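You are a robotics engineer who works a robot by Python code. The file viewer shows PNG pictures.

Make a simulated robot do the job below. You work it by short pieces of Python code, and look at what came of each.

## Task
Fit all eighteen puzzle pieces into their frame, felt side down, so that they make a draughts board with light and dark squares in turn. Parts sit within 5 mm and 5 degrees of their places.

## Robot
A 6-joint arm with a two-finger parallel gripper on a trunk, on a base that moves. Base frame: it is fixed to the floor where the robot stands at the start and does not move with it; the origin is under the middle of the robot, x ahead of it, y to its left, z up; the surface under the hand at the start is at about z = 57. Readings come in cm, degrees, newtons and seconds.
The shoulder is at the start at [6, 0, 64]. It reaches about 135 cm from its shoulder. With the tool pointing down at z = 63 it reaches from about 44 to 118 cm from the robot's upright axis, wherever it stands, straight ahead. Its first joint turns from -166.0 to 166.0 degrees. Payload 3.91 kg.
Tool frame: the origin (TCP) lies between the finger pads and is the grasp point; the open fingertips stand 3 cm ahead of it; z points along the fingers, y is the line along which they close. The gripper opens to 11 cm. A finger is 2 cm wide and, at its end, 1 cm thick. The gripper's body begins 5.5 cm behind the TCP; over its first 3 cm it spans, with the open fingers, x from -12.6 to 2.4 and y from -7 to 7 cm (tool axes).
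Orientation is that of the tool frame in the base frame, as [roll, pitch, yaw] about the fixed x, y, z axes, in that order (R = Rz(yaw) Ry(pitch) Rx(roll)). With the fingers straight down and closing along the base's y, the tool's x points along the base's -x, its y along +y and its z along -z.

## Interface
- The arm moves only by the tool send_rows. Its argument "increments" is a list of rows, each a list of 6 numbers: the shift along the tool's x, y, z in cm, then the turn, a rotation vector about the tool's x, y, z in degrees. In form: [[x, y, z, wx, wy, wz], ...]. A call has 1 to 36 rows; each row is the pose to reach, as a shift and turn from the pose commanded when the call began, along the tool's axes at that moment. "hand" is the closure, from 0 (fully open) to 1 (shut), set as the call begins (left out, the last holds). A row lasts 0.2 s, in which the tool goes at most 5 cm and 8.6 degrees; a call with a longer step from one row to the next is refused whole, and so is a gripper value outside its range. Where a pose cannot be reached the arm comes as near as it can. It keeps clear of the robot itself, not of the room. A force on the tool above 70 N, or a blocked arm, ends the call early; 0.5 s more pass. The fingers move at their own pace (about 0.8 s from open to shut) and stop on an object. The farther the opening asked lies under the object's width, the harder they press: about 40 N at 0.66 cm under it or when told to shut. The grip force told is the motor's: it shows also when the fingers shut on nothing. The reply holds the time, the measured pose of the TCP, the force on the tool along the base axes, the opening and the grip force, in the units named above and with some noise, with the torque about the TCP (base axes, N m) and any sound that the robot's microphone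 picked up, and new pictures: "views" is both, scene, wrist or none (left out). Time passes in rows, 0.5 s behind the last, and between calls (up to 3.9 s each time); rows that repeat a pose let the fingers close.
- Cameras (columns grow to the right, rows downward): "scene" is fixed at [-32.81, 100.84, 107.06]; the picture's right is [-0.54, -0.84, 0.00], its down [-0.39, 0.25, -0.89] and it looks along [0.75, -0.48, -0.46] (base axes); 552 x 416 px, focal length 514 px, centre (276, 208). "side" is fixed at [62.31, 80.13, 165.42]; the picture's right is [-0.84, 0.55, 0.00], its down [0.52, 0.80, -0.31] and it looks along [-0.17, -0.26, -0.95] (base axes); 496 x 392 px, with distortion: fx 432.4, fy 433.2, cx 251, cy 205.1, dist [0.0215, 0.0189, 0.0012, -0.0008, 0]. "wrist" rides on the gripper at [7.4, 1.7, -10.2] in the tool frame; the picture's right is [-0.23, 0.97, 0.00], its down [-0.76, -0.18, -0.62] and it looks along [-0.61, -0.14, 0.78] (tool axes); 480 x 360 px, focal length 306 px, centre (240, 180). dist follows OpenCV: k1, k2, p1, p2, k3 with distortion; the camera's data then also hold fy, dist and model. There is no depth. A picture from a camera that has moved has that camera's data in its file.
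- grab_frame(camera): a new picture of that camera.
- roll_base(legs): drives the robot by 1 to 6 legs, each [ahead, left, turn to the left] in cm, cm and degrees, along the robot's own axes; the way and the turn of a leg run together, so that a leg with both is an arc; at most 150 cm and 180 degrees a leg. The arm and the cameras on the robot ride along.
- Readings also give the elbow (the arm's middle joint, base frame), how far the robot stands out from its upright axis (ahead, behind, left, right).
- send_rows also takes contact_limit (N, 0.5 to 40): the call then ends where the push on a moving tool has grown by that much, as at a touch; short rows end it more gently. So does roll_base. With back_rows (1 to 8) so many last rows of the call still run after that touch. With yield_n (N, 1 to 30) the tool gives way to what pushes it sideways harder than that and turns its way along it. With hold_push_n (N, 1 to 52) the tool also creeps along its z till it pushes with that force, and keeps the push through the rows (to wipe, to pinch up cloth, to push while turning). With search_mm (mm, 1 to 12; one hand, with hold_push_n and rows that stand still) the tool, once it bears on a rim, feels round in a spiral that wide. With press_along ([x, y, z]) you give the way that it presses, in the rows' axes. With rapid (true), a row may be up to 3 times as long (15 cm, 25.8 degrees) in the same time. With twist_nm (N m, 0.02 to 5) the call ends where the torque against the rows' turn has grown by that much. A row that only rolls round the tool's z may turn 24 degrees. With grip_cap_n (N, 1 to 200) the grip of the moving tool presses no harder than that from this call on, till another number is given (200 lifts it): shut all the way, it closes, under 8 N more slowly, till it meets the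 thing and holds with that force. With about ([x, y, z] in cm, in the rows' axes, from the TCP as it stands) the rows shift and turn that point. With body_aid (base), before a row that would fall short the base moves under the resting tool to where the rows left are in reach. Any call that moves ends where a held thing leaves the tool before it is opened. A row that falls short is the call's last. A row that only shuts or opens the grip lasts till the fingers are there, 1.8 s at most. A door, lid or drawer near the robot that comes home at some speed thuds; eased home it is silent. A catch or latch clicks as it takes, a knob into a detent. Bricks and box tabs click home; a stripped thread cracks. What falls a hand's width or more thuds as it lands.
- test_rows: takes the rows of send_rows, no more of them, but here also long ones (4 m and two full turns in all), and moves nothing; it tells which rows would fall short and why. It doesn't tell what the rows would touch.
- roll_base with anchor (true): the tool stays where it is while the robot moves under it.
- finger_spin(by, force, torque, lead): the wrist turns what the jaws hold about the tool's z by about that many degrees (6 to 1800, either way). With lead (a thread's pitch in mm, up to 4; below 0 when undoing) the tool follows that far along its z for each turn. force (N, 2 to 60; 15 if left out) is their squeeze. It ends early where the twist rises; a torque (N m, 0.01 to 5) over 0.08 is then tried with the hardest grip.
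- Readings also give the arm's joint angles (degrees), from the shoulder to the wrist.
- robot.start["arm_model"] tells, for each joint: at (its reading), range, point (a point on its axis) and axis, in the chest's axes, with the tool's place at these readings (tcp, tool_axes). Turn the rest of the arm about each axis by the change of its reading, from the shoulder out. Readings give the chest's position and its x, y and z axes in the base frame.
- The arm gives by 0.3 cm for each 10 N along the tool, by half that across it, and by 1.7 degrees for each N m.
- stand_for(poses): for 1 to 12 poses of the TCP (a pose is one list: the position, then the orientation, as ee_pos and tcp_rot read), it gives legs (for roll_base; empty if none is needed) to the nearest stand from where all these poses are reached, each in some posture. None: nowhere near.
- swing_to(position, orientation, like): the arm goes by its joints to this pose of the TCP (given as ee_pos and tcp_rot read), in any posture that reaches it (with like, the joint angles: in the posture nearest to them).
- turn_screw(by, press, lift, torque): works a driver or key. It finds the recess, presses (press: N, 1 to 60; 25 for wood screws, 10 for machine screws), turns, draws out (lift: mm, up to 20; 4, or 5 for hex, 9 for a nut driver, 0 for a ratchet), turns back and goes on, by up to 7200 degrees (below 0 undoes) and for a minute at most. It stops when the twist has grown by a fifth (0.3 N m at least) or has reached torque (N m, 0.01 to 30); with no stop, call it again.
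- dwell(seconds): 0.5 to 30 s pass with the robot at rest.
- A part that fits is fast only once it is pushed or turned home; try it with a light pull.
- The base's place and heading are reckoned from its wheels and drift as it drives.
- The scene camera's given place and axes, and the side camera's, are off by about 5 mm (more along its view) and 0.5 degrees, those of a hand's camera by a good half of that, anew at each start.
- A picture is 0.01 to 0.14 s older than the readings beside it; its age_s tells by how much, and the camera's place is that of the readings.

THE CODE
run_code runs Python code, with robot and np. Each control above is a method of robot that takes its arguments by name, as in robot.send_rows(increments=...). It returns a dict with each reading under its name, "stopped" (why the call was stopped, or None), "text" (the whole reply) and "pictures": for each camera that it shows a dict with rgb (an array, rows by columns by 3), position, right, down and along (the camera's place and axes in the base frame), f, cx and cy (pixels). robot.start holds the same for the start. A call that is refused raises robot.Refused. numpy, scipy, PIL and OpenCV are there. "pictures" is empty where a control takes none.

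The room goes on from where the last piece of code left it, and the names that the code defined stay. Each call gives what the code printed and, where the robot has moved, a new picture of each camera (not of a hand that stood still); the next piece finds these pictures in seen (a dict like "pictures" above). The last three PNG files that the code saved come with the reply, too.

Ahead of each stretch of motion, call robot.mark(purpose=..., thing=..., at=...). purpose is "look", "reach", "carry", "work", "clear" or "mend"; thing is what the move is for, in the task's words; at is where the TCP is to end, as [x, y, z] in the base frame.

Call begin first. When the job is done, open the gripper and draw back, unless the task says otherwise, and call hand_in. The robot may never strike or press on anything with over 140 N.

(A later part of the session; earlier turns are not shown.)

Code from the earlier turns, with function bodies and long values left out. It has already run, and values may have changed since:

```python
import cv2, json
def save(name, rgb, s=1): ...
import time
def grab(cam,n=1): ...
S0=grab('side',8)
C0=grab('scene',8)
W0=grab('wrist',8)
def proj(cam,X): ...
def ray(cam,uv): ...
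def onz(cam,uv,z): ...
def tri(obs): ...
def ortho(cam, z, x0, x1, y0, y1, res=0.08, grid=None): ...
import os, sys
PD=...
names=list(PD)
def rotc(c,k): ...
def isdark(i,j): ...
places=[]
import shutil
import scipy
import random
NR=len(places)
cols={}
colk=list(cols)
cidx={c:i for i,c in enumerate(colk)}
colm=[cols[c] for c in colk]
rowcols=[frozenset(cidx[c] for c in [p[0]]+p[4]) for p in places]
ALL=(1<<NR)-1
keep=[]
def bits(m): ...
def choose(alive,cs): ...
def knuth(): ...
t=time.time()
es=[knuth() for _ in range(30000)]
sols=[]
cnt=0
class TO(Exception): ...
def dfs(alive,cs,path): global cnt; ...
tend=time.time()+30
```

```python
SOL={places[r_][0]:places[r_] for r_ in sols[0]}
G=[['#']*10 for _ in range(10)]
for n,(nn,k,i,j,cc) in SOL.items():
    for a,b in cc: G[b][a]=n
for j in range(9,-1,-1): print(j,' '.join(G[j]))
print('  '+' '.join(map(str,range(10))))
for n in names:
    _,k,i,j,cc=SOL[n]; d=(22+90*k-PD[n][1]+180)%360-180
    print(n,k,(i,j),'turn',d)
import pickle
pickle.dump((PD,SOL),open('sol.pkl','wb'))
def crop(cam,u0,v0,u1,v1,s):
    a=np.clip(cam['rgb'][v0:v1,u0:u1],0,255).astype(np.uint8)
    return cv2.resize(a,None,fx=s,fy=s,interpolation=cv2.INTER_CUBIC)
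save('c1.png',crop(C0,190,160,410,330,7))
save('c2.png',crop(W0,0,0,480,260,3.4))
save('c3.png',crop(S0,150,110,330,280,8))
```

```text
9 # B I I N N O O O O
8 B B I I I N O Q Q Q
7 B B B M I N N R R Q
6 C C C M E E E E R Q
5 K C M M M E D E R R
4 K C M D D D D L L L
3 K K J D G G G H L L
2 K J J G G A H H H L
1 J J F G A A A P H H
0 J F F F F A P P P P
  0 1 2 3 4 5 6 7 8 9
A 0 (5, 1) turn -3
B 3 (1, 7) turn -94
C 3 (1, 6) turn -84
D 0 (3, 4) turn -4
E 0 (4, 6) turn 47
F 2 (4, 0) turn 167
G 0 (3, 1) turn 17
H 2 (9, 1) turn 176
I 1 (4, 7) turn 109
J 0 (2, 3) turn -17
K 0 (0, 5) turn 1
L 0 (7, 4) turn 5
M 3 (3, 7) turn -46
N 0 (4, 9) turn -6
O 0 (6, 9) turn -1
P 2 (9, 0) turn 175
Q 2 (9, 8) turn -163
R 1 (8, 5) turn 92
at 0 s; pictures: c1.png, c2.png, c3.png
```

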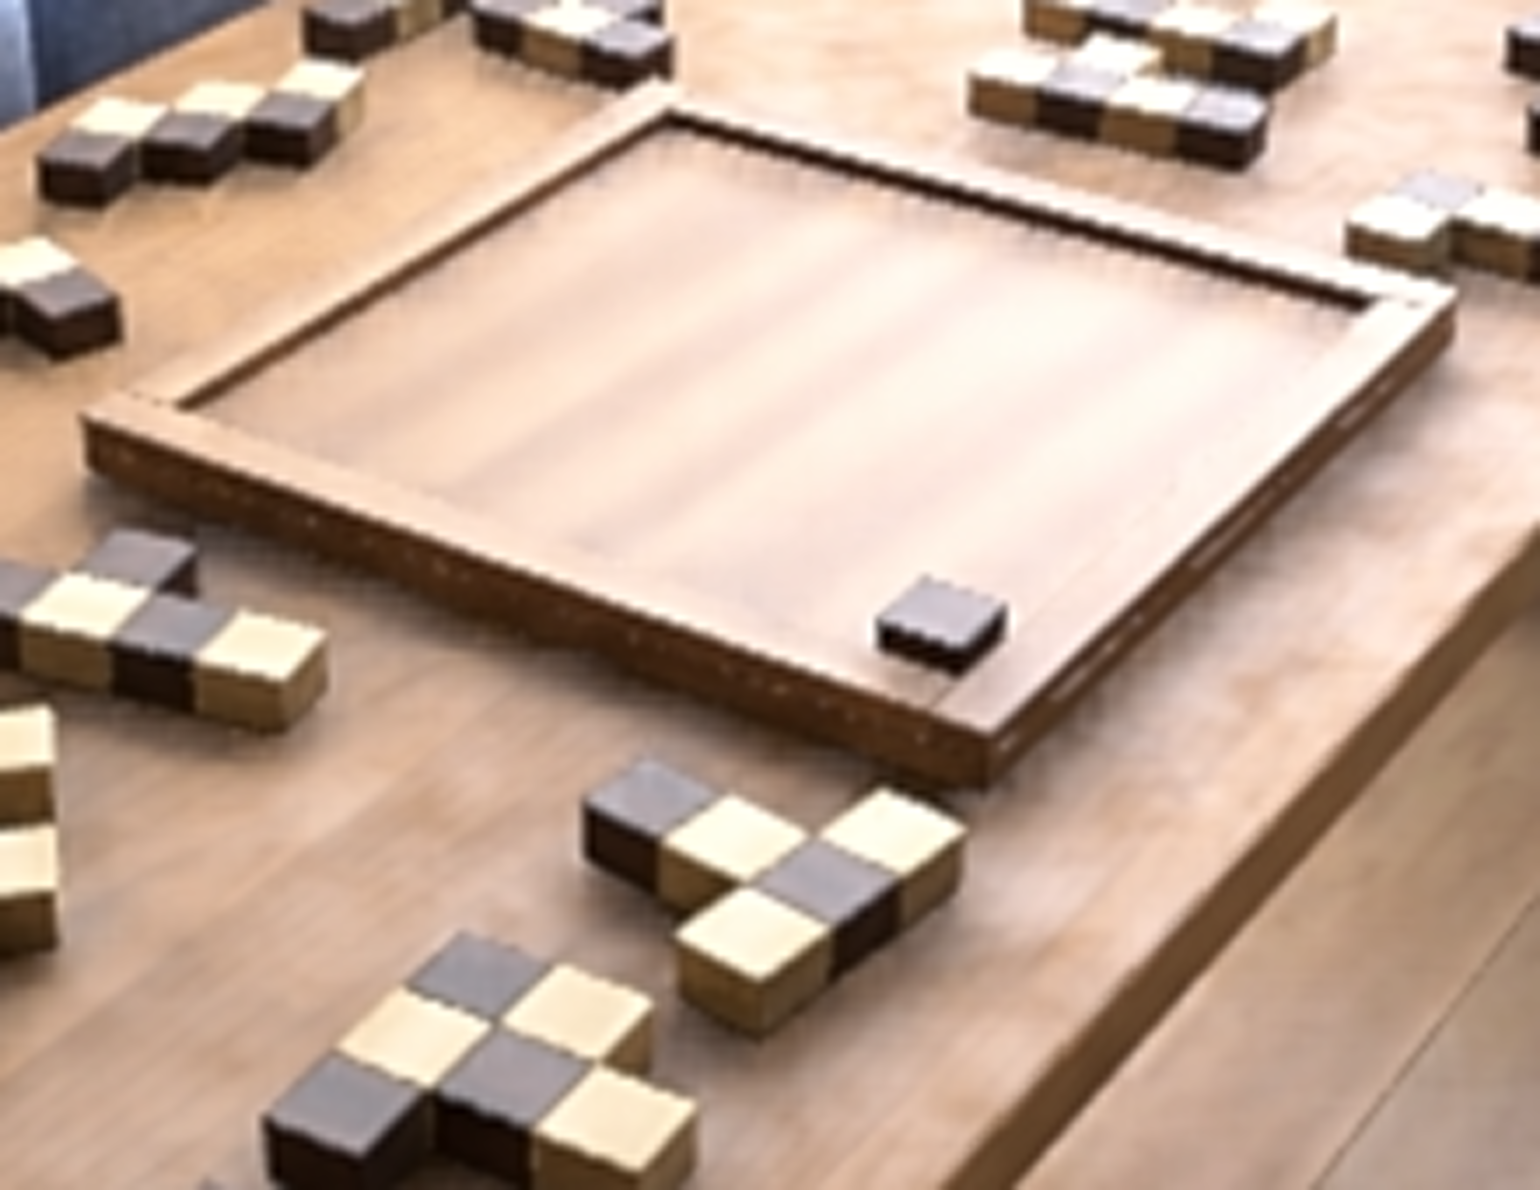

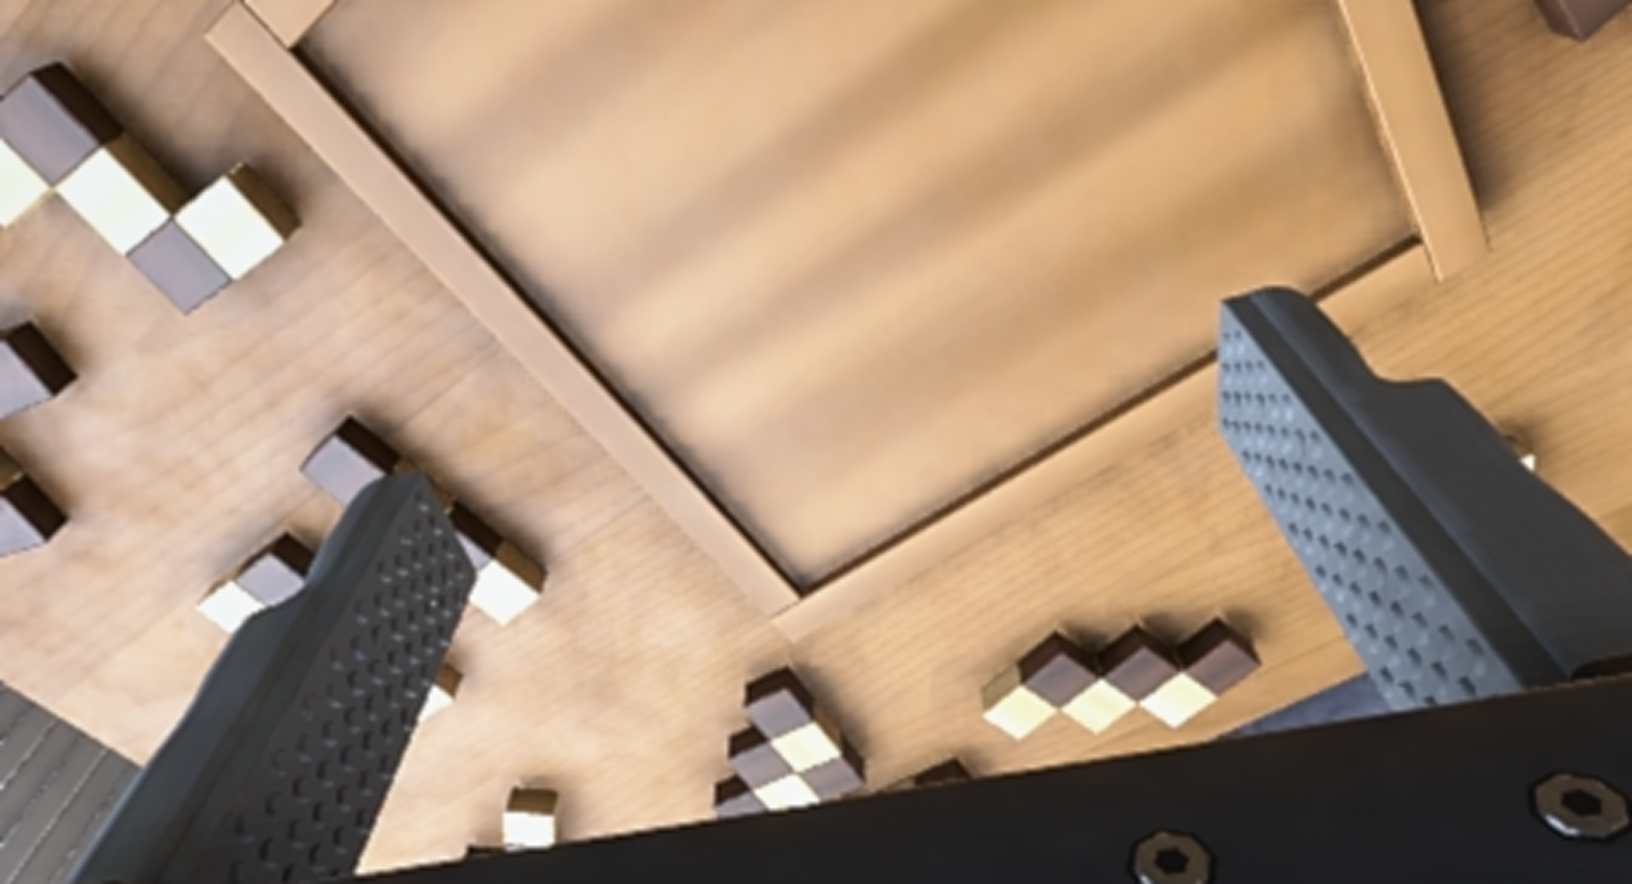

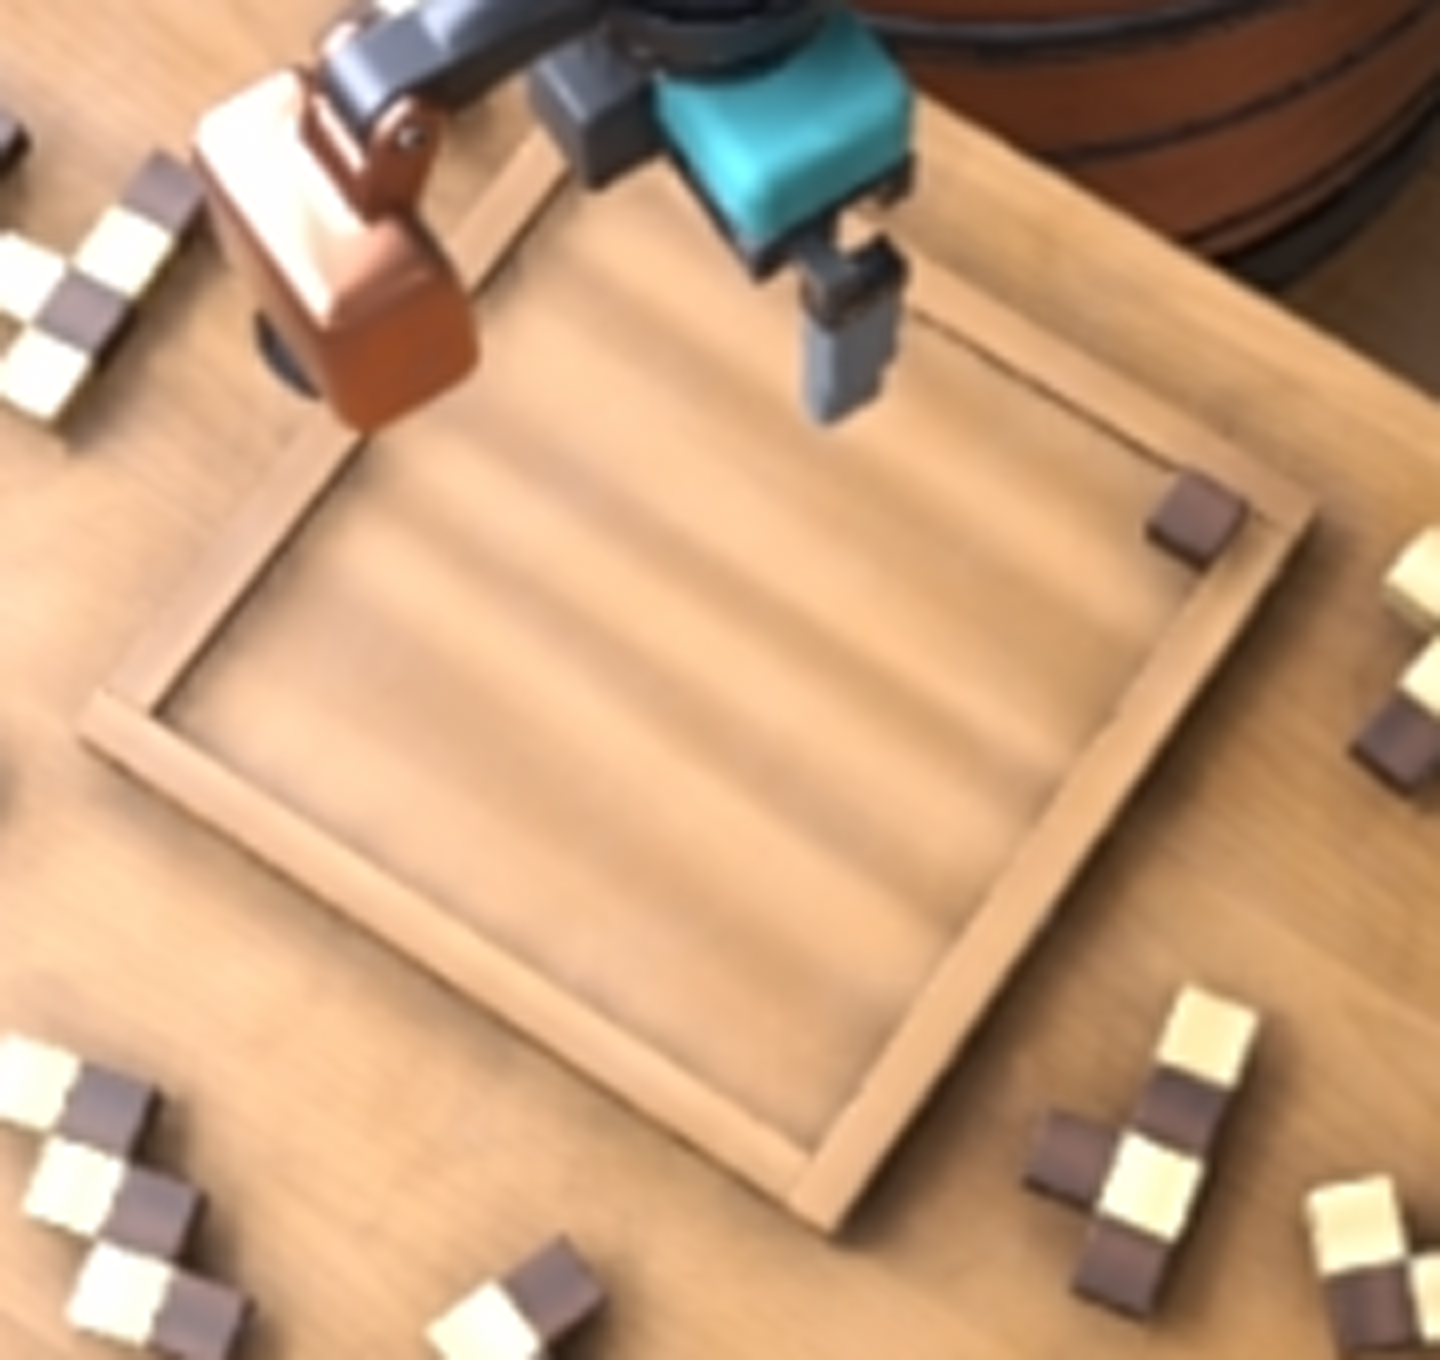

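```python
L=[robot.grab_frame(camera='wrist')['pictures']['wrist'] for i in range(6)]
for p in L: print(p['position'],p['right'],p['along'],p['age_s'],p['rgb'].mean((0,1)).round(1))
d=L[0]['rgb'].astype(float)-L[1]['rgb']
print(d.std(), d[:100,150:300].std())
save('c1.png',np.hstack([crop(L[0],0,0,120,110,6),crop(W0,0,0,120,110,6)]))
# neighbours
print('table2 corner',tri([(S0,np.array((1200,928))/3),(C0,np.array((257,961))/3)]))
save('c2.png',crop(C0,0,0,280,300,4))
save('c3.png',crop(S0,0,200,300,392,4))
print(robot.test_rows.__doc__)
```

```text
[33.64 45.51 94.5 ] [ 0.2265  0.974  -0.0028] [ 0.6064 -0.1433 -0.7821] 0.039 [127.2 112.9  97.7]
[33.64 45.51 94.5 ] [ 0.2265  0.974  -0.0028] [ 0.6064 -0.1433 -0.7821] 0.039 [133.  118.1 102.3]
[33.64 45.51 94.5 ] [ 0.2265  0.974  -0.0028] [ 0.6064 -0.1433 -0.7821] 0.039 [140.7 125.  108.4]
[33.64 45.51 94.5 ] [ 0.2265  0.974  -0.0028] [ 0.6064 -0.1433 -0.7821] 0.039 [129.5 114.9  99.5]
[33.64 45.51 94.5 ] [ 0.2265  0.974  -0.0028] [ 0.6064 -0.1433 -0.7821] 0.039 [123.  109.1  94.4]
[33.64 45.51 94.5 ] [ 0.2265  0.974  -0.0028] [ 0.6064 -0.1433 -0.7821] 0.039 [127.3 113.   97.8]
3.0317908833747405 1.737726575545769
table2 corner (array([28.49078171, 92.80052265, 60.41895821]), [array([0.5, 0.9]), array([ 1.8, -0.3])])
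None
at 0 s; pictures: c1.png, c2.png, c3.png
```

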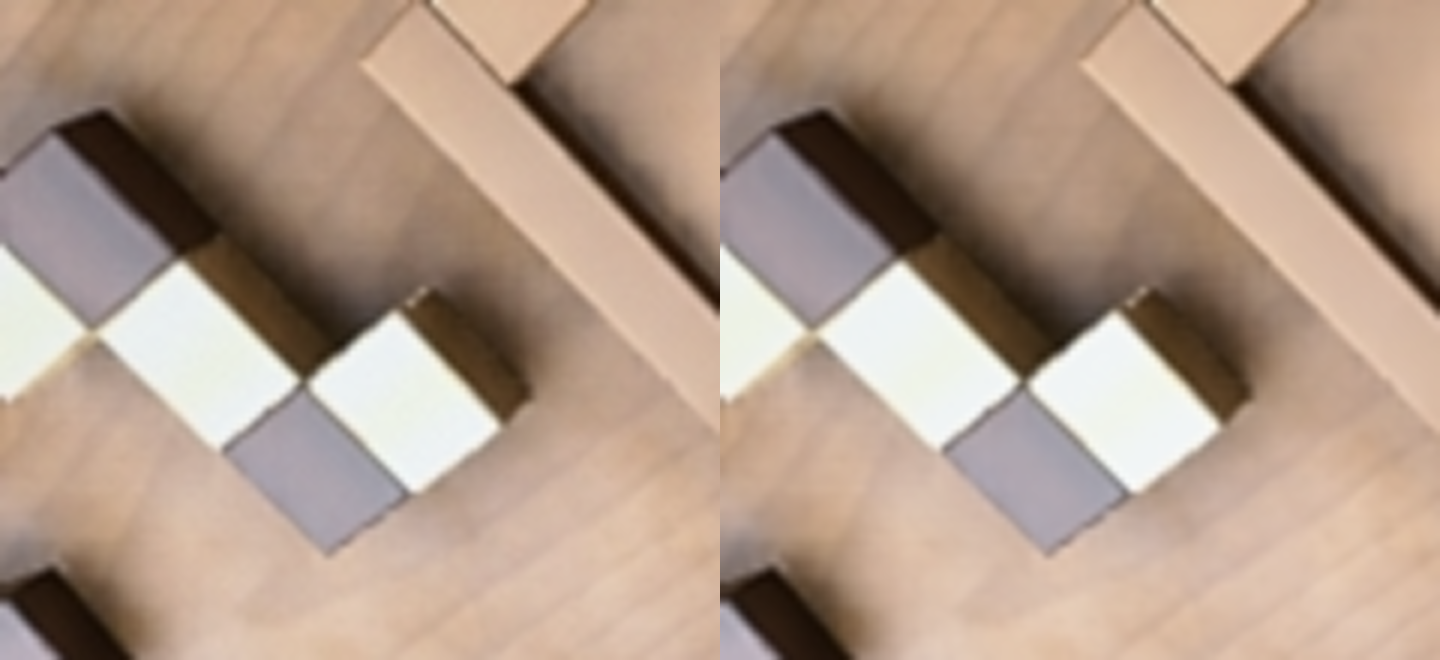

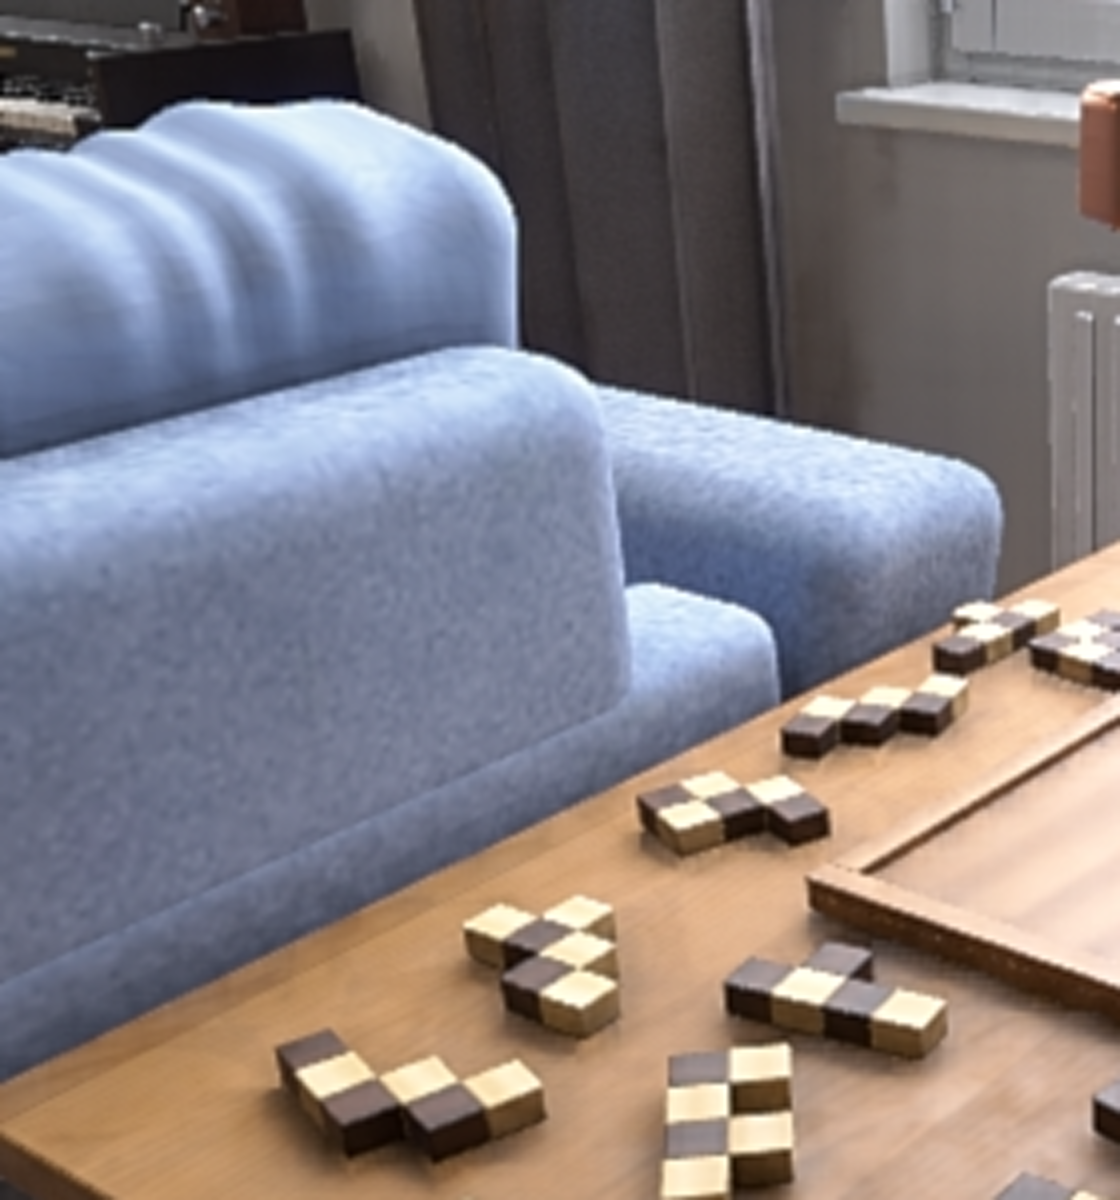

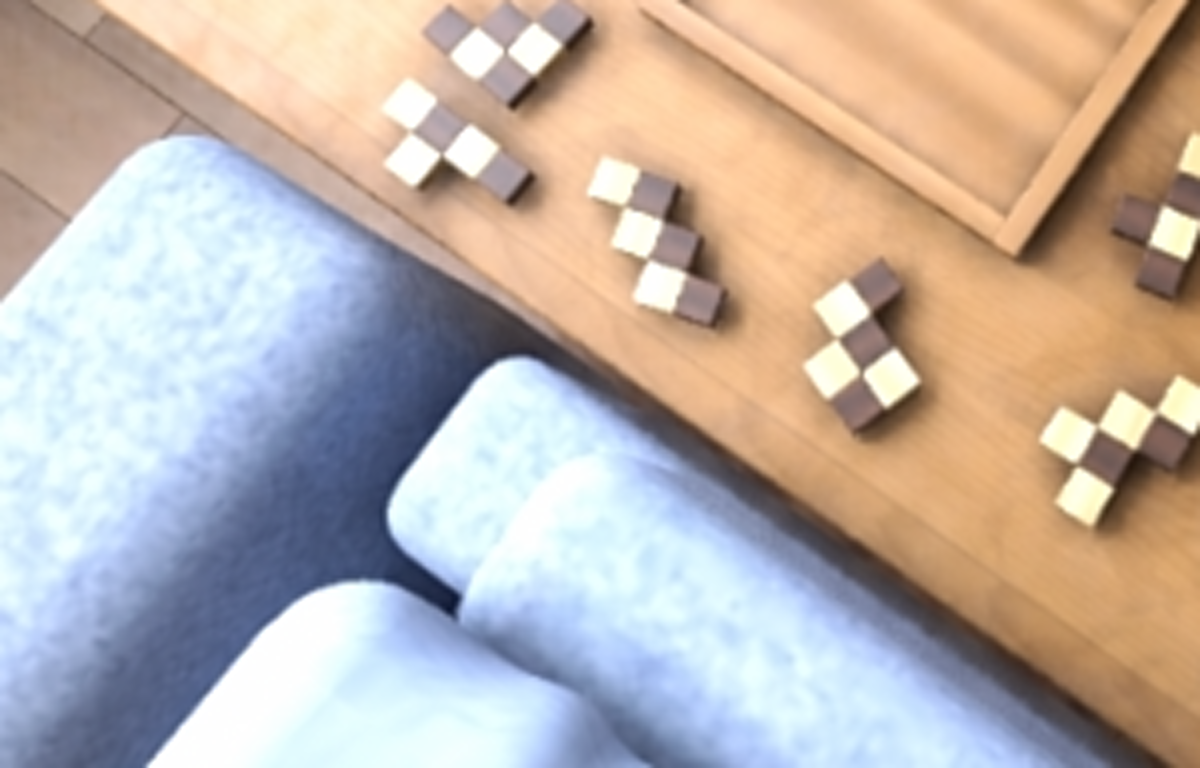

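```python
src = r'''
import numpy as np, cv2, scipy.sparse as sp, scipy.sparse.linalg as spl
from scipy.spatial.transform import Rotation as Rot
from scipy.ndimage import gaussian_filter1d
SK=['p','g','h','a','w','hr','hf','fx0','fx1','fy0','fy1','fh']   # shape parameters
SI={k:i for i,k in enumerate(SK)}
def co(**kw):
    v=np.zeros(len(SK))
    for k,x in kw.items(): v[SI[k]]=x
    return v
def Rz(d):
    c,s=np.cos(np.radians(d)),np.sin(np.radians(d)); return np.array([[c,-s,0],[s,c,0],[0,0,1.]])
def RV(v): return Rot.from_rotvec(np.radians(v)).as_matrix()
def piece_model(n):
    _,_,c0,cells=PD[n]; cs=set(cells); E=[];B=[]
    for (i,j) in cells:
        dark=(c0+i+j)%2==1
        lo=[co(p=i-.5,g=0 if (i-1,j) in cs else 1),co(p=j-.5,g=0 if (i,j-1) in cs else 1)]
        hi=[co(p=i+.5,g=0 if (i+1,j) in cs else -1),co(p=j+.5,g=0 if (i,j+1) in cs else -1)]
        B.append((np.array([lo[0],lo[1],co()]),np.array([hi[0],hi[1],co(h=1)])))
        for (di,dj) in [(1,0),(-1,0),(0,1),(0,-1)]:
            inner=(i+di,j+dj) in cs
            if inner and dark: continue
            def seg(z):
                if di: x=hi[0] if di>0 else lo[0]; return np.array([x,lo[1],z]),np.array([x,hi[1],z])
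                y=hi[1] if dj>0 else lo[1]; return np.array([lo[0],y,z]),np.array([hi[0],y,z])
            a,b=seg(co(h=1))
            E.append((a,b,np.array([di,dj,0.]),'in' if inner else ('topD' if dark else 'topL')))
            if not inner and dark:
                a,b=seg(co()); E.append((a,b,np.array([di,dj,0.]),'botD'))
    return E,B
def frame_model():
    E=[];B=[]
    for k in range(4):
        d=np.array([(1,0),(0,1),(-1,0),(0,-1)][k],float); t=np.array([-d[1],d[0]])
        def P(r,l,z): return np.array([d[0]*r+t[0]*l,d[1]*r+t[1]*l,z])
        A=co(a=1);O=co(a=1,w=1); n=np.array([d[0],d[1],0])
        E.append((P(A,-A,co(hr=1)),P(A,A,co(hr=1)),-n,'rimI'))
        E.append((P(A,-A,co(hf=1)),P(A,A,co(hf=1)),-n,'rimIb'))
        E.append((P(O,-O,co(hr=1)),P(O,O,co(hr=1)),n,'rimO'))
        E.append((P(O,-O,co()),P(O,O,co()),n,'rimOb'))
        B.append((P(A,-O,co()),P(O,O,co(hr=1))))
    x0,x1,y0,y1,z=co(fx0=1),co(fx1=1),co(fy0=1),co(fy1=1),co(fh=1)
    for a,b,n in [((x0,y0),(x0,y1),(-1,0,0)),((x1,y0),(x1,y1),(1,0,0)),((x0,y0),(x1,y0),(0,-1,0)),((x0,y1),(x1,y1),(0,1,0))]:
        E.append((np.array([*a,z]),np.array([*b,z]),np.array(n,float),'topD'))
    B.append((np.array([x0,y0,co(hf=1)]),np.array([x1,y1,z])))
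    return E,B
MOD={n:piece_model(n) for n in PD}; MOD['frame']=frame_model()
V={}; PRI={}
def setp(k,v,s,mean=None): V[k]=float(v); PRI[k]=(float(v if mean is None else mean),s)
def vec(pre,n): return np.array([V[pre+str(i)] for i in range(n)])
def shp(): return np.array([V[k] for k in SK])
OBJ={}; IMG={}
def addobj(oid,model,x,y,th,where='table',s=(1,1,10),z=0,tilt=None):
    # where: table / floor (in frame) / tool (pose in the tool frame turned z up) / free
    OBJ[oid]=dict(model=model,where=where)
    for i,(v,ss) in enumerate(zip((x,y,th),s)): setp(oid+':'+str(i),v,ss)
    fr=where in('tool','free')
    setp(oid+':3',z,0.3 if fr else 1e-4); setp(oid+':4',0,1.5 if fr else 1e-4); setp(oid+':5',0,1.5 if fr else 1e-4)
FLIP=np.diag([-1.,1,-1])     # hand frame H: tool frame turned so that z is up ; R_tool = R_H @ FLIP
def addimg(iid,cam,kind,objs,grip=None,mask=None,sig=(0.03,0.05)):
    im=dict(cam=cam,kind=kind,objs=list(objs),grip=grip,mask=mask,M=None)
    im['R']=Rot.from_matrix(np.array([cam['right'],cam['down'],cam['along']]).T).as_matrix(); im['t']=np.array(cam['position'],float)
    im['f32']=np.asarray(cam['rgb'],np.float32)
    if kind=='wrist':
        im['RH']=im['R']@HE_R.T; im['tH']=im['t']-im['RH']@HE_t
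        for i in range(6): setp(iid+'#'+str(i),0,sig[0] if i<3 else sig[1])
    IMG[iid]=im; return im
def handpose(iid):
    im=IMG[iid]; d=vec(iid+'#',6); return RV(d[3:])@im['RH'], im['tH']+d[:3]
def campose(iid):
    im=IMG[iid]; c=vec(im['kind']+'@',6)
    if im['kind']=='wrist':
        RH,tH=handpose(iid); return RH@HE_R@RV(c[3:]), tH+RH@(HE_t+HE_R@c[:3])
    return im['R']@RV(c[3:]), im['t']+im['R']@c[:3]
def camof(iid):
    im=IMG[iid]; R,t=campose(iid); c=dict(im['cam']); c.update(position=t,right=R[:,0],down=R[:,1],along=R[:,2])
    if 'dist' not in c: c['cx']-=.5; c['cy']-=.5
    c['f']=c['f']*(1+V[im['kind']+'@f'])
    if 'fy' in c: c['fy']=c['fy']*(1+V[im['kind']+'@f'])
    return c
def objpose(oid,iid=None):
    o=OBJ[oid]; q=vec(oid+':',6); R=RV([q[4],q[5],0])@Rz(q[2]); t=np.array([q[0],q[1],q[3]])
    if o['where']=='tool':
        RH,tH=handpose(iid); return RH@R,tH+RH@t
    t[2]+=V['zt']+(V['hf'] if o['where'] in('floor','free') else 0)
    return R,t
def boxes(iid):
    im=IMG[iid]; s=shp(); out=[]
    for oid in im['objs']:
        R,t=objpose(oid,iid)
        for a,b in MOD[OBJ[oid]['model']][1]:
            a=a@s;b=b@s; out.append((R,t,np.minimum(a,b),np.maximum(a,b),oid))
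    if im['kind']=='wrist':
        RH,tH=handpose(iid); g=im['grip']/2
        for sg in(1,-1):
            for (y0,y1,z0,z1,xx) in[(g-.12,g+1.25,-3.15,0,1.15),(g-.12,g+2.1,-1.2,6,1.3)]:
                out.append((RH,tH,np.array([-xx,min(sg*y0,sg*y1),z0]),np.array([xx,max(sg*y0,sg*y1),z1]),'grip'))
        out.append((RH,tH,np.array([-2.0,-12,5.3]),np.array([14,12,14.]),'grip'))
    return out
def hidden(o,X,bx,eps=0.04):
    h=np.zeros(len(X),bool)
    for R,t,lo,hi,_ in bx:
        ol=(o-t)@R; d=(X-o)@R; d=np.where(abs(d)<1e-9,1e-9,d)
        t1=(lo+eps-ol)/d;t2=(hi-eps-ol)/d
        tn=np.minimum(t1,t2).max(1);tf=np.maximum(t1,t2).min(1)
        h|=(tn<tf)&(tn<1)&(tf>0)
    return h
def samples(iid,step=5,only=None):
    im=IMG[iid]; cam=camof(iid); s=shp(); H,W=im['f32'].shape[:2]; rows=[]
    for oid in im['objs']:
        if only is not None and oid not in only: continue
        R,t=objpose(oid,iid)
        for a,b,n,ty in MOD[OBJ[oid]['model']][0]:
            A=R@(a@s)+t;B=R@(b@s)+t; nw=R@n; mid=(A+B)/2
            if min((A-cam['position'])@cam['along'],(B-cam['position'])@cam['along'])<-20: continue
            L=np.linalg.norm(B-A); face=(cam['position']-mid)@nw
            if ty in('botD','rimIb','rimOb') and face<0: continue
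            if L<4:
                if min((A-cam['position'])@cam['along'],(B-cam['position'])@cam['along'])<2: continue
                lp=np.linalg.norm(proj(cam,A)-proj(cam,B)); k=int(np.clip(lp*.7/step,1,6)); fr=(0.15+0.7*(np.arange(k)+.5)/k); hl=0.35/k
            else: k=40; fr=0.02+0.96*(np.arange(k)+.5)/k; hl=0.45/k
            for f in fr: rows.append((oid,a+(b-a)*f,A+(B-A)*f,(B-A)*hl,nw,ty,face))
    if not rows: return None
    X=np.array([r[2] for r in rows]); T=np.array([r[3] for r in rows]); N=np.array([r[4] for r in rows])
    ok=(X-cam['position'])@cam['along']>3
    X=X[ok];T=T[ok];N=N[ok]; rows=[r for r,o in zip(rows,ok) if o]
    uv=proj(cam,X); tv=proj(cam,X+T)-uv; nv=np.stack([-tv[:,1],tv[:,0]],1); nv/=np.linalg.norm(nv,axis=1)[:,None]
    sg=np.sign(((proj(cam,X+.1*N)-uv)*nv).sum(1)); nv*=sg[:,None]
    ok=(uv[:,0]>5)&(uv[:,0]<W-6)&(uv[:,1]>5)&(uv[:,1]<H-6)
    bx=boxes(iid); idx=np.where(ok)[0]
    for dd in(-1.2,0,1.2):
        idx=idx[~hidden(cam['position'],X[idx]+dd*T[idx],bx)]
    if im['mask'] is not None: idx=idx[im['mask'][uv[idx,1].astype(int),uv[idx,0].astype(int)]==0]
    # apparent width of the side face below a top edge
    ty=np.array([r[5] for r in rows]); face=np.array([r[6] for r in rows])
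    dz=np.where(np.char.startswith(ty,'rimI'),V['hr']-V['hf'],V['h'])
    sw=abs(((proj(cam,X-dz[:,None]*np.array([0,0,1.]))-uv)*nv).sum(1))*np.sign(face)
    return dict(oid=np.array([r[0] for r in rows])[idx],C=np.array([r[1] for r in rows])[idx],uv=uv[idx],tv=tv[idx],nv=nv[idx],ty=ty[idx],sw=sw[idx],X=X[idx],N=N[idx])
WT={'in':1,'topL':1.3,'topD':1.6,'botD':4,'rimI':1.6,'rimO':2,'rimIb':5,'rimOb':5}
def measure(iid,r=3,only=None,step=5):
    im=IMG[iid]; S=samples(iid,step,only)
    if S is None or len(S['uv'])==0: im['M']=None; return
    ds=np.arange(-r-2,r+2.01,.25); ts=np.linspace(-1,1,7)
    Pp=S['uv'][:,None,None,:]+ds[None,:,None,None]*S['nv'][:,None,None,:]+ts[None,None,:,None]*S['tv'][:,None,None,:]
    n=len(Pp); Pp=Pp.reshape(n,-1,2).astype(np.float32)
    pr=cv2.remap(im['f32'],Pp[...,0],Pp[...,1],cv2.INTER_CUBIC,borderMode=cv2.BORDER_REPLICATE).reshape(n,len(ds),len(ts),3).mean(2)
    gr=gaussian_filter1d(pr,2.6,axis=1,order=1,mode='nearest')*4
    mag=np.linalg.norm(gr,axis=2)/3**.5; lum=gr.mean(2); ty=S['ty']; sw=S['sw']
    pol=np.zeros(n)
    pol[(ty=='in')|(ty=='topL')]=-1
    pol[np.isin(ty,['topD','rimI','rimO'])&(sw>1.5)]=-1
    pol[np.isin(ty,['botD','rimIb','rimOb'])]=1
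    m=np.where((pol[:,None]*lum)>=0,mag,0)
    sc=m*np.exp(-.5*(ds/(r*.8))**2)[None]; pk=np.zeros_like(m,bool); pk[:,1:-1]=(m[:,1:-1]>=m[:,:-2])&(m[:,1:-1]>m[:,2:])
    sc=np.where(pk&(abs(ds)<=r)[None],sc,0); k=np.clip(sc.argmax(1),1,len(ds)-2); ii=np.arange(n)
    a,b,c=mag[ii,k-1],mag[ii,k],mag[ii,k+1]; den=a-2*b+c
    d=ds[k]+.25*np.clip(np.where(abs(den)>1e-6,.5*(a-c)/np.where(abs(den)>1e-6,den,1),0),-1,1)
    ok=(sc.max(1)>0)&(b>np.where(np.char.startswith(ty,'rim'),3,5))
    thin=(sw>-0.3)&(sw<2.5)&(ty!='in')
    ok&=~(thin&(ty!='topL'))
    sig=np.array([WT[t] for t in ty])*0.25*np.sqrt(1+(12/np.maximum(b,1))**2)*np.where(thin,2,1)
    S['m']=S['uv']+d[:,None]*S['nv']; S['sig']=sig; S['pol']=np.sign(lum[ii,k])*np.minimum(b/40,1.5); S['mag']=b
    im['M']={k_:v[ok] for k_,v in S.items()}
def resid(iid,sel=None):
    im=IMG[iid]; M=im['M']; cam=camof(iid); s=shp(); XL=M['C']@s; X=np.zeros_like(XL)
    if 'grp' not in M: M['grp']={o:np.where(M['oid']==o)[0] for o in set(M['oid'])}
    if sel is not None:
        ix=M['grp'][sel]; R,t=objpose(sel,iid)
        return ((proj(cam,XL[ix]@R.T+t)-M['m'][ix])*M['nv'][ix]).sum(1)-V[im['kind']+'@b']*M['pol'][ix]
    for o,ix in M['grp'].items():
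        R,t=objpose(o,iid); X[ix]=XL[ix]@R.T+t
    return ((proj(cam,X)-M['m'])*M['nv']).sum(1)-V[im['kind']+'@b']*M['pol']
def solve(iids,free,it=3,c=2.0,cov=False):
    free=[k for k in free if PRI[k][1]>2e-4]; fi={k:i for i,k in enumerate(free)}; n=len(free)
    for _ in range(it):
        Hs=np.zeros((n,n)); g=np.zeros(n)
        for iid in iids:
            im=IMG[iid]
            if im['M'] is None or len(im['M']['m'])==0: continue
            r=resid(iid); M=im['M']; cols=[];J=[]
            for k in free:
                sel=None
                if ':' in k:
                    sel=k.split(':')[0]
                    if sel not in M['grp']: continue
                elif '#' in k and k.split('#')[0]!=iid: continue
                elif '@' in k and k.split('@')[0]!=im['kind']: continue
                v=V[k]; V[k]=v+1e-4
                if sel is None: j=(resid(iid)-r)/1e-4
                else: j=np.zeros(len(r)); ix=M['grp'][sel]; j[ix]=(resid(iid,sel)-r[ix])/1e-4
                V[k]=v; cols.append(fi[k]); J.append(j)
            if not cols: continue
            J=np.array(J).T; z=r/M['sig']; w=1/M['sig']**2/(1+(z/c)**2)*im.get('wt',0.35)
            Hs[np.ix_(cols,cols)]+=J.T@(J*w[:,None]); g[cols]+=J.T@(w*r)
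        for k,i in fi.items():
            m,s=PRI[k]; Hs[i,i]+=1/s**2; g[i]+=(V[k]-m)/s**2
        d=-np.linalg.solve(Hs,g)
        for k,i in fi.items(): V[k]+=d[i]
    if cov: return dict(zip(free,np.sqrt(np.diag(np.linalg.inv(Hs)))))
def okeys(o): return [o+':'+str(i) for i in range(6)]
def ikeys(i): return [i+'#'+str(j) for j in range(6)] if IMG[i]['kind']=='wrist' else []
def ckeys(k): return [k+'@'+str(j) for j in range(6)]+[k+'@b',k+'@f']
def overlay(iid,s=3,box=None,meas=True):
    im=IMG[iid]; a=cv2.resize(np.clip(im['f32'],0,255).astype(np.uint8),None,fx=s,fy=s,interpolation=cv2.INTER_CUBIC)
    S=samples(iid); q=lambda p:tuple(int(round(x*16)) for x in((p+.5)*s-.5))
    if S is not None:
        for u,t in zip(S['uv'],S['tv']): cv2.line(a,q(u-t),q(u+t),(0,255,0),1,cv2.LINE_AA,4)
    if meas and im['M'] is not None:
        for m in im['M']['m']: cv2.circle(a,q(m),22,(255,0,0),-1,cv2.LINE_AA,4)
    if box: a=a[box[1]*s:box[3]*s,box[0]*s:box[2]*s]
    return a
def stats(iid):
    M=IMG[iid]['M']; r=resid(iid)
    return {t:(int((M['ty']==t).sum()),round(float(np.median(r[M['ty']==t])),2),round(float(np.median(abs(r[M['ty']==t]))),2)) for t in sorted(set(map(str,M['ty'])))}
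'''
open('vis.py','w').write(src); exec(src)
def Rrpy(r): return Rot.from_euler('xyz',r,degrees=True).as_matrix()
Rt=Rrpy(robot.start['tcp_rot']); Rc=np.array([W0['right'],W0['down'],W0['along']]).T
print(Rt.T@Rc, Rt.T@(W0['position']-robot.start['ee_pos']))
HE_R=FLIP@Rt.T@Rot.from_matrix(Rc).as_matrix(); HE_t=FLIP@Rt.T@(W0['position']-np.array(robot.start['ee_pos']))
for k,v,s in [('p',2.6,.1),('g',.05,.05),('h',1.7,.3),('a',13.1,.4),('w',1.6,.3),('hr',1.7,.3),('hf',.7,.3),('fx0',-13,.3),('fx1',-10.45,.3),('fy0',10.45,.3),('fy1',13,.3),('fh',2.4,.3),('zt',56.3,1.5)]: setp(k,v,s)
for kind,sp_,sr in [('side',(.5,.5,1),.5),('scene',(.5,.5,1),.5),('wrist',(.3,.3,.4),.35)]:
    for i in range(3): setp(kind+'@%d'%i,0,sp_[i]); setp(kind+'@%d'%(i+3),0,sr)
    setp(kind+'@b',0,.3); setp(kind+'@f',0,1e-4)
cur={}
for n in names: cur[n]=n+'0'; addobj(n+'0',n,*PD[n][0],PD[n][1])
addobj('frame','frame',43.4,45.0,22.5)
allobj=lambda: list(cur.values())+['frame']
mk=np.zeros((392,496),np.uint8); cv2.fillPoly(mk,[np.array([(170,122),(190,106),(207,100),(205,0),(300,0),(292,100),(268,115),(268,165),(248,167),(232,140),(215,135),(214,160),(195,168),(178,160)])],1)
addimg('s0',S0,'side',allobj(),mask=mk)
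mk=np.zeros((416,552),np.uint8); cv2.fillPoly(mk,[np.array([(0,368),(86,317),(256,416),(0,416)])],1)
addimg('c0',C0,'scene',allobj(),mask=mk); addimg('w0',W0,'wrist',allobj(),grip=11,sig=(1e-4,1e-4))
OK=lambda: sum([okeys(o) for o in allobj()],[])
for r_ in (3,2,2):
    measure('s0',r_); solve(['s0'],OK()+['side@b','a','w'])
# rough start for the other two cameras from hand-picked centres of light squares
from scipy.optimize import least_squares
def cellpt(n,c): R,t=objpose(cur[n]); return R@np.array([c[0]*V['p'],c[1]*V['p'],V['h']])+t
def fitcam(iid,pts):
    kind=IMG[iid]['kind']; ks=[kind+'@%d'%i for i in range(6)]
    def f(x):
        for k,v in zip(ks,x): V[k]=v
        c=camof(iid); return np.r_[np.concatenate([(proj(c,cellpt(n,cc))-uv)/.5 for n,cc,uv in pts]),x/np.array([PRI[k][1] for k in ks])]
    s=least_squares(f,np.zeros(6)); print(s.x.round(2),f(s.x).round(1))
fitcam('c0',[('A',(0,0),np.array((633,1042))/3-.5),('C',(1,0),np.array((883,835))/3-.5),('D',(3,0),np.array((347,920))/3-.5),('G',(0,0),np.array((372,810))/3-.5),('I',(1,2),np.array((515,610))/3-.5),('M',(2,0),np.array((932,425))/3-.5),('R',(1,0),np.array((1213,569))/3-.5),('J',(-1,-2),np.array((667,521))/3-.5)])
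fitcam('w0',[('R',(1,0),np.array((100,180))/3-.5),('R',(2,1),np.array((202,202))/3-.5),('J',(0,-1),np.array((1040,617))/3-.5),('J',(-2,-3),np.array((900,627))/3-.5),('L',(1,0),np.array((711,660))/3-.5),('P',(3,0),np.array((444,521))/3-.5)])
for i in('s0','c0','w0'): save('ov_'+i+'.png',overlay(i))
```

```text
[[-2.26504542e-01 -7.61111325e-01 -6.07764098e-01]
 [ 9.74002713e-01 -1.76489567e-01 -1.41936610e-01]
 [ 7.04725370e-04 -6.24122259e-01  7.81289358e-01]] [  7.35787844   1.88212988 -10.24047421]
[ 0.88  0.31 -0.33  0.53 -0.12  0.17] [-0.6 -0.8  0.   1.8 -0.  -1.1  2.2  0.8 -0.1 -0.3 -1.4 -1.   2.4  0.6
 -2.7 -0.1  1.8  0.6 -0.3  1.1 -0.2  0.3]
[-0.17 -0.14  0.74 -0.19 -0.34  0.18] [ 1.1  0.8  0.2 -1.5 -0.5 -0.2  0.3  0.2  0.5 -1.1 -2.   1.9 -0.6 -0.5
  1.9 -0.5 -1.   0.5]
at 0 s; pictures: ov_s0.png, ov_c0.png, ov_w0.png
```

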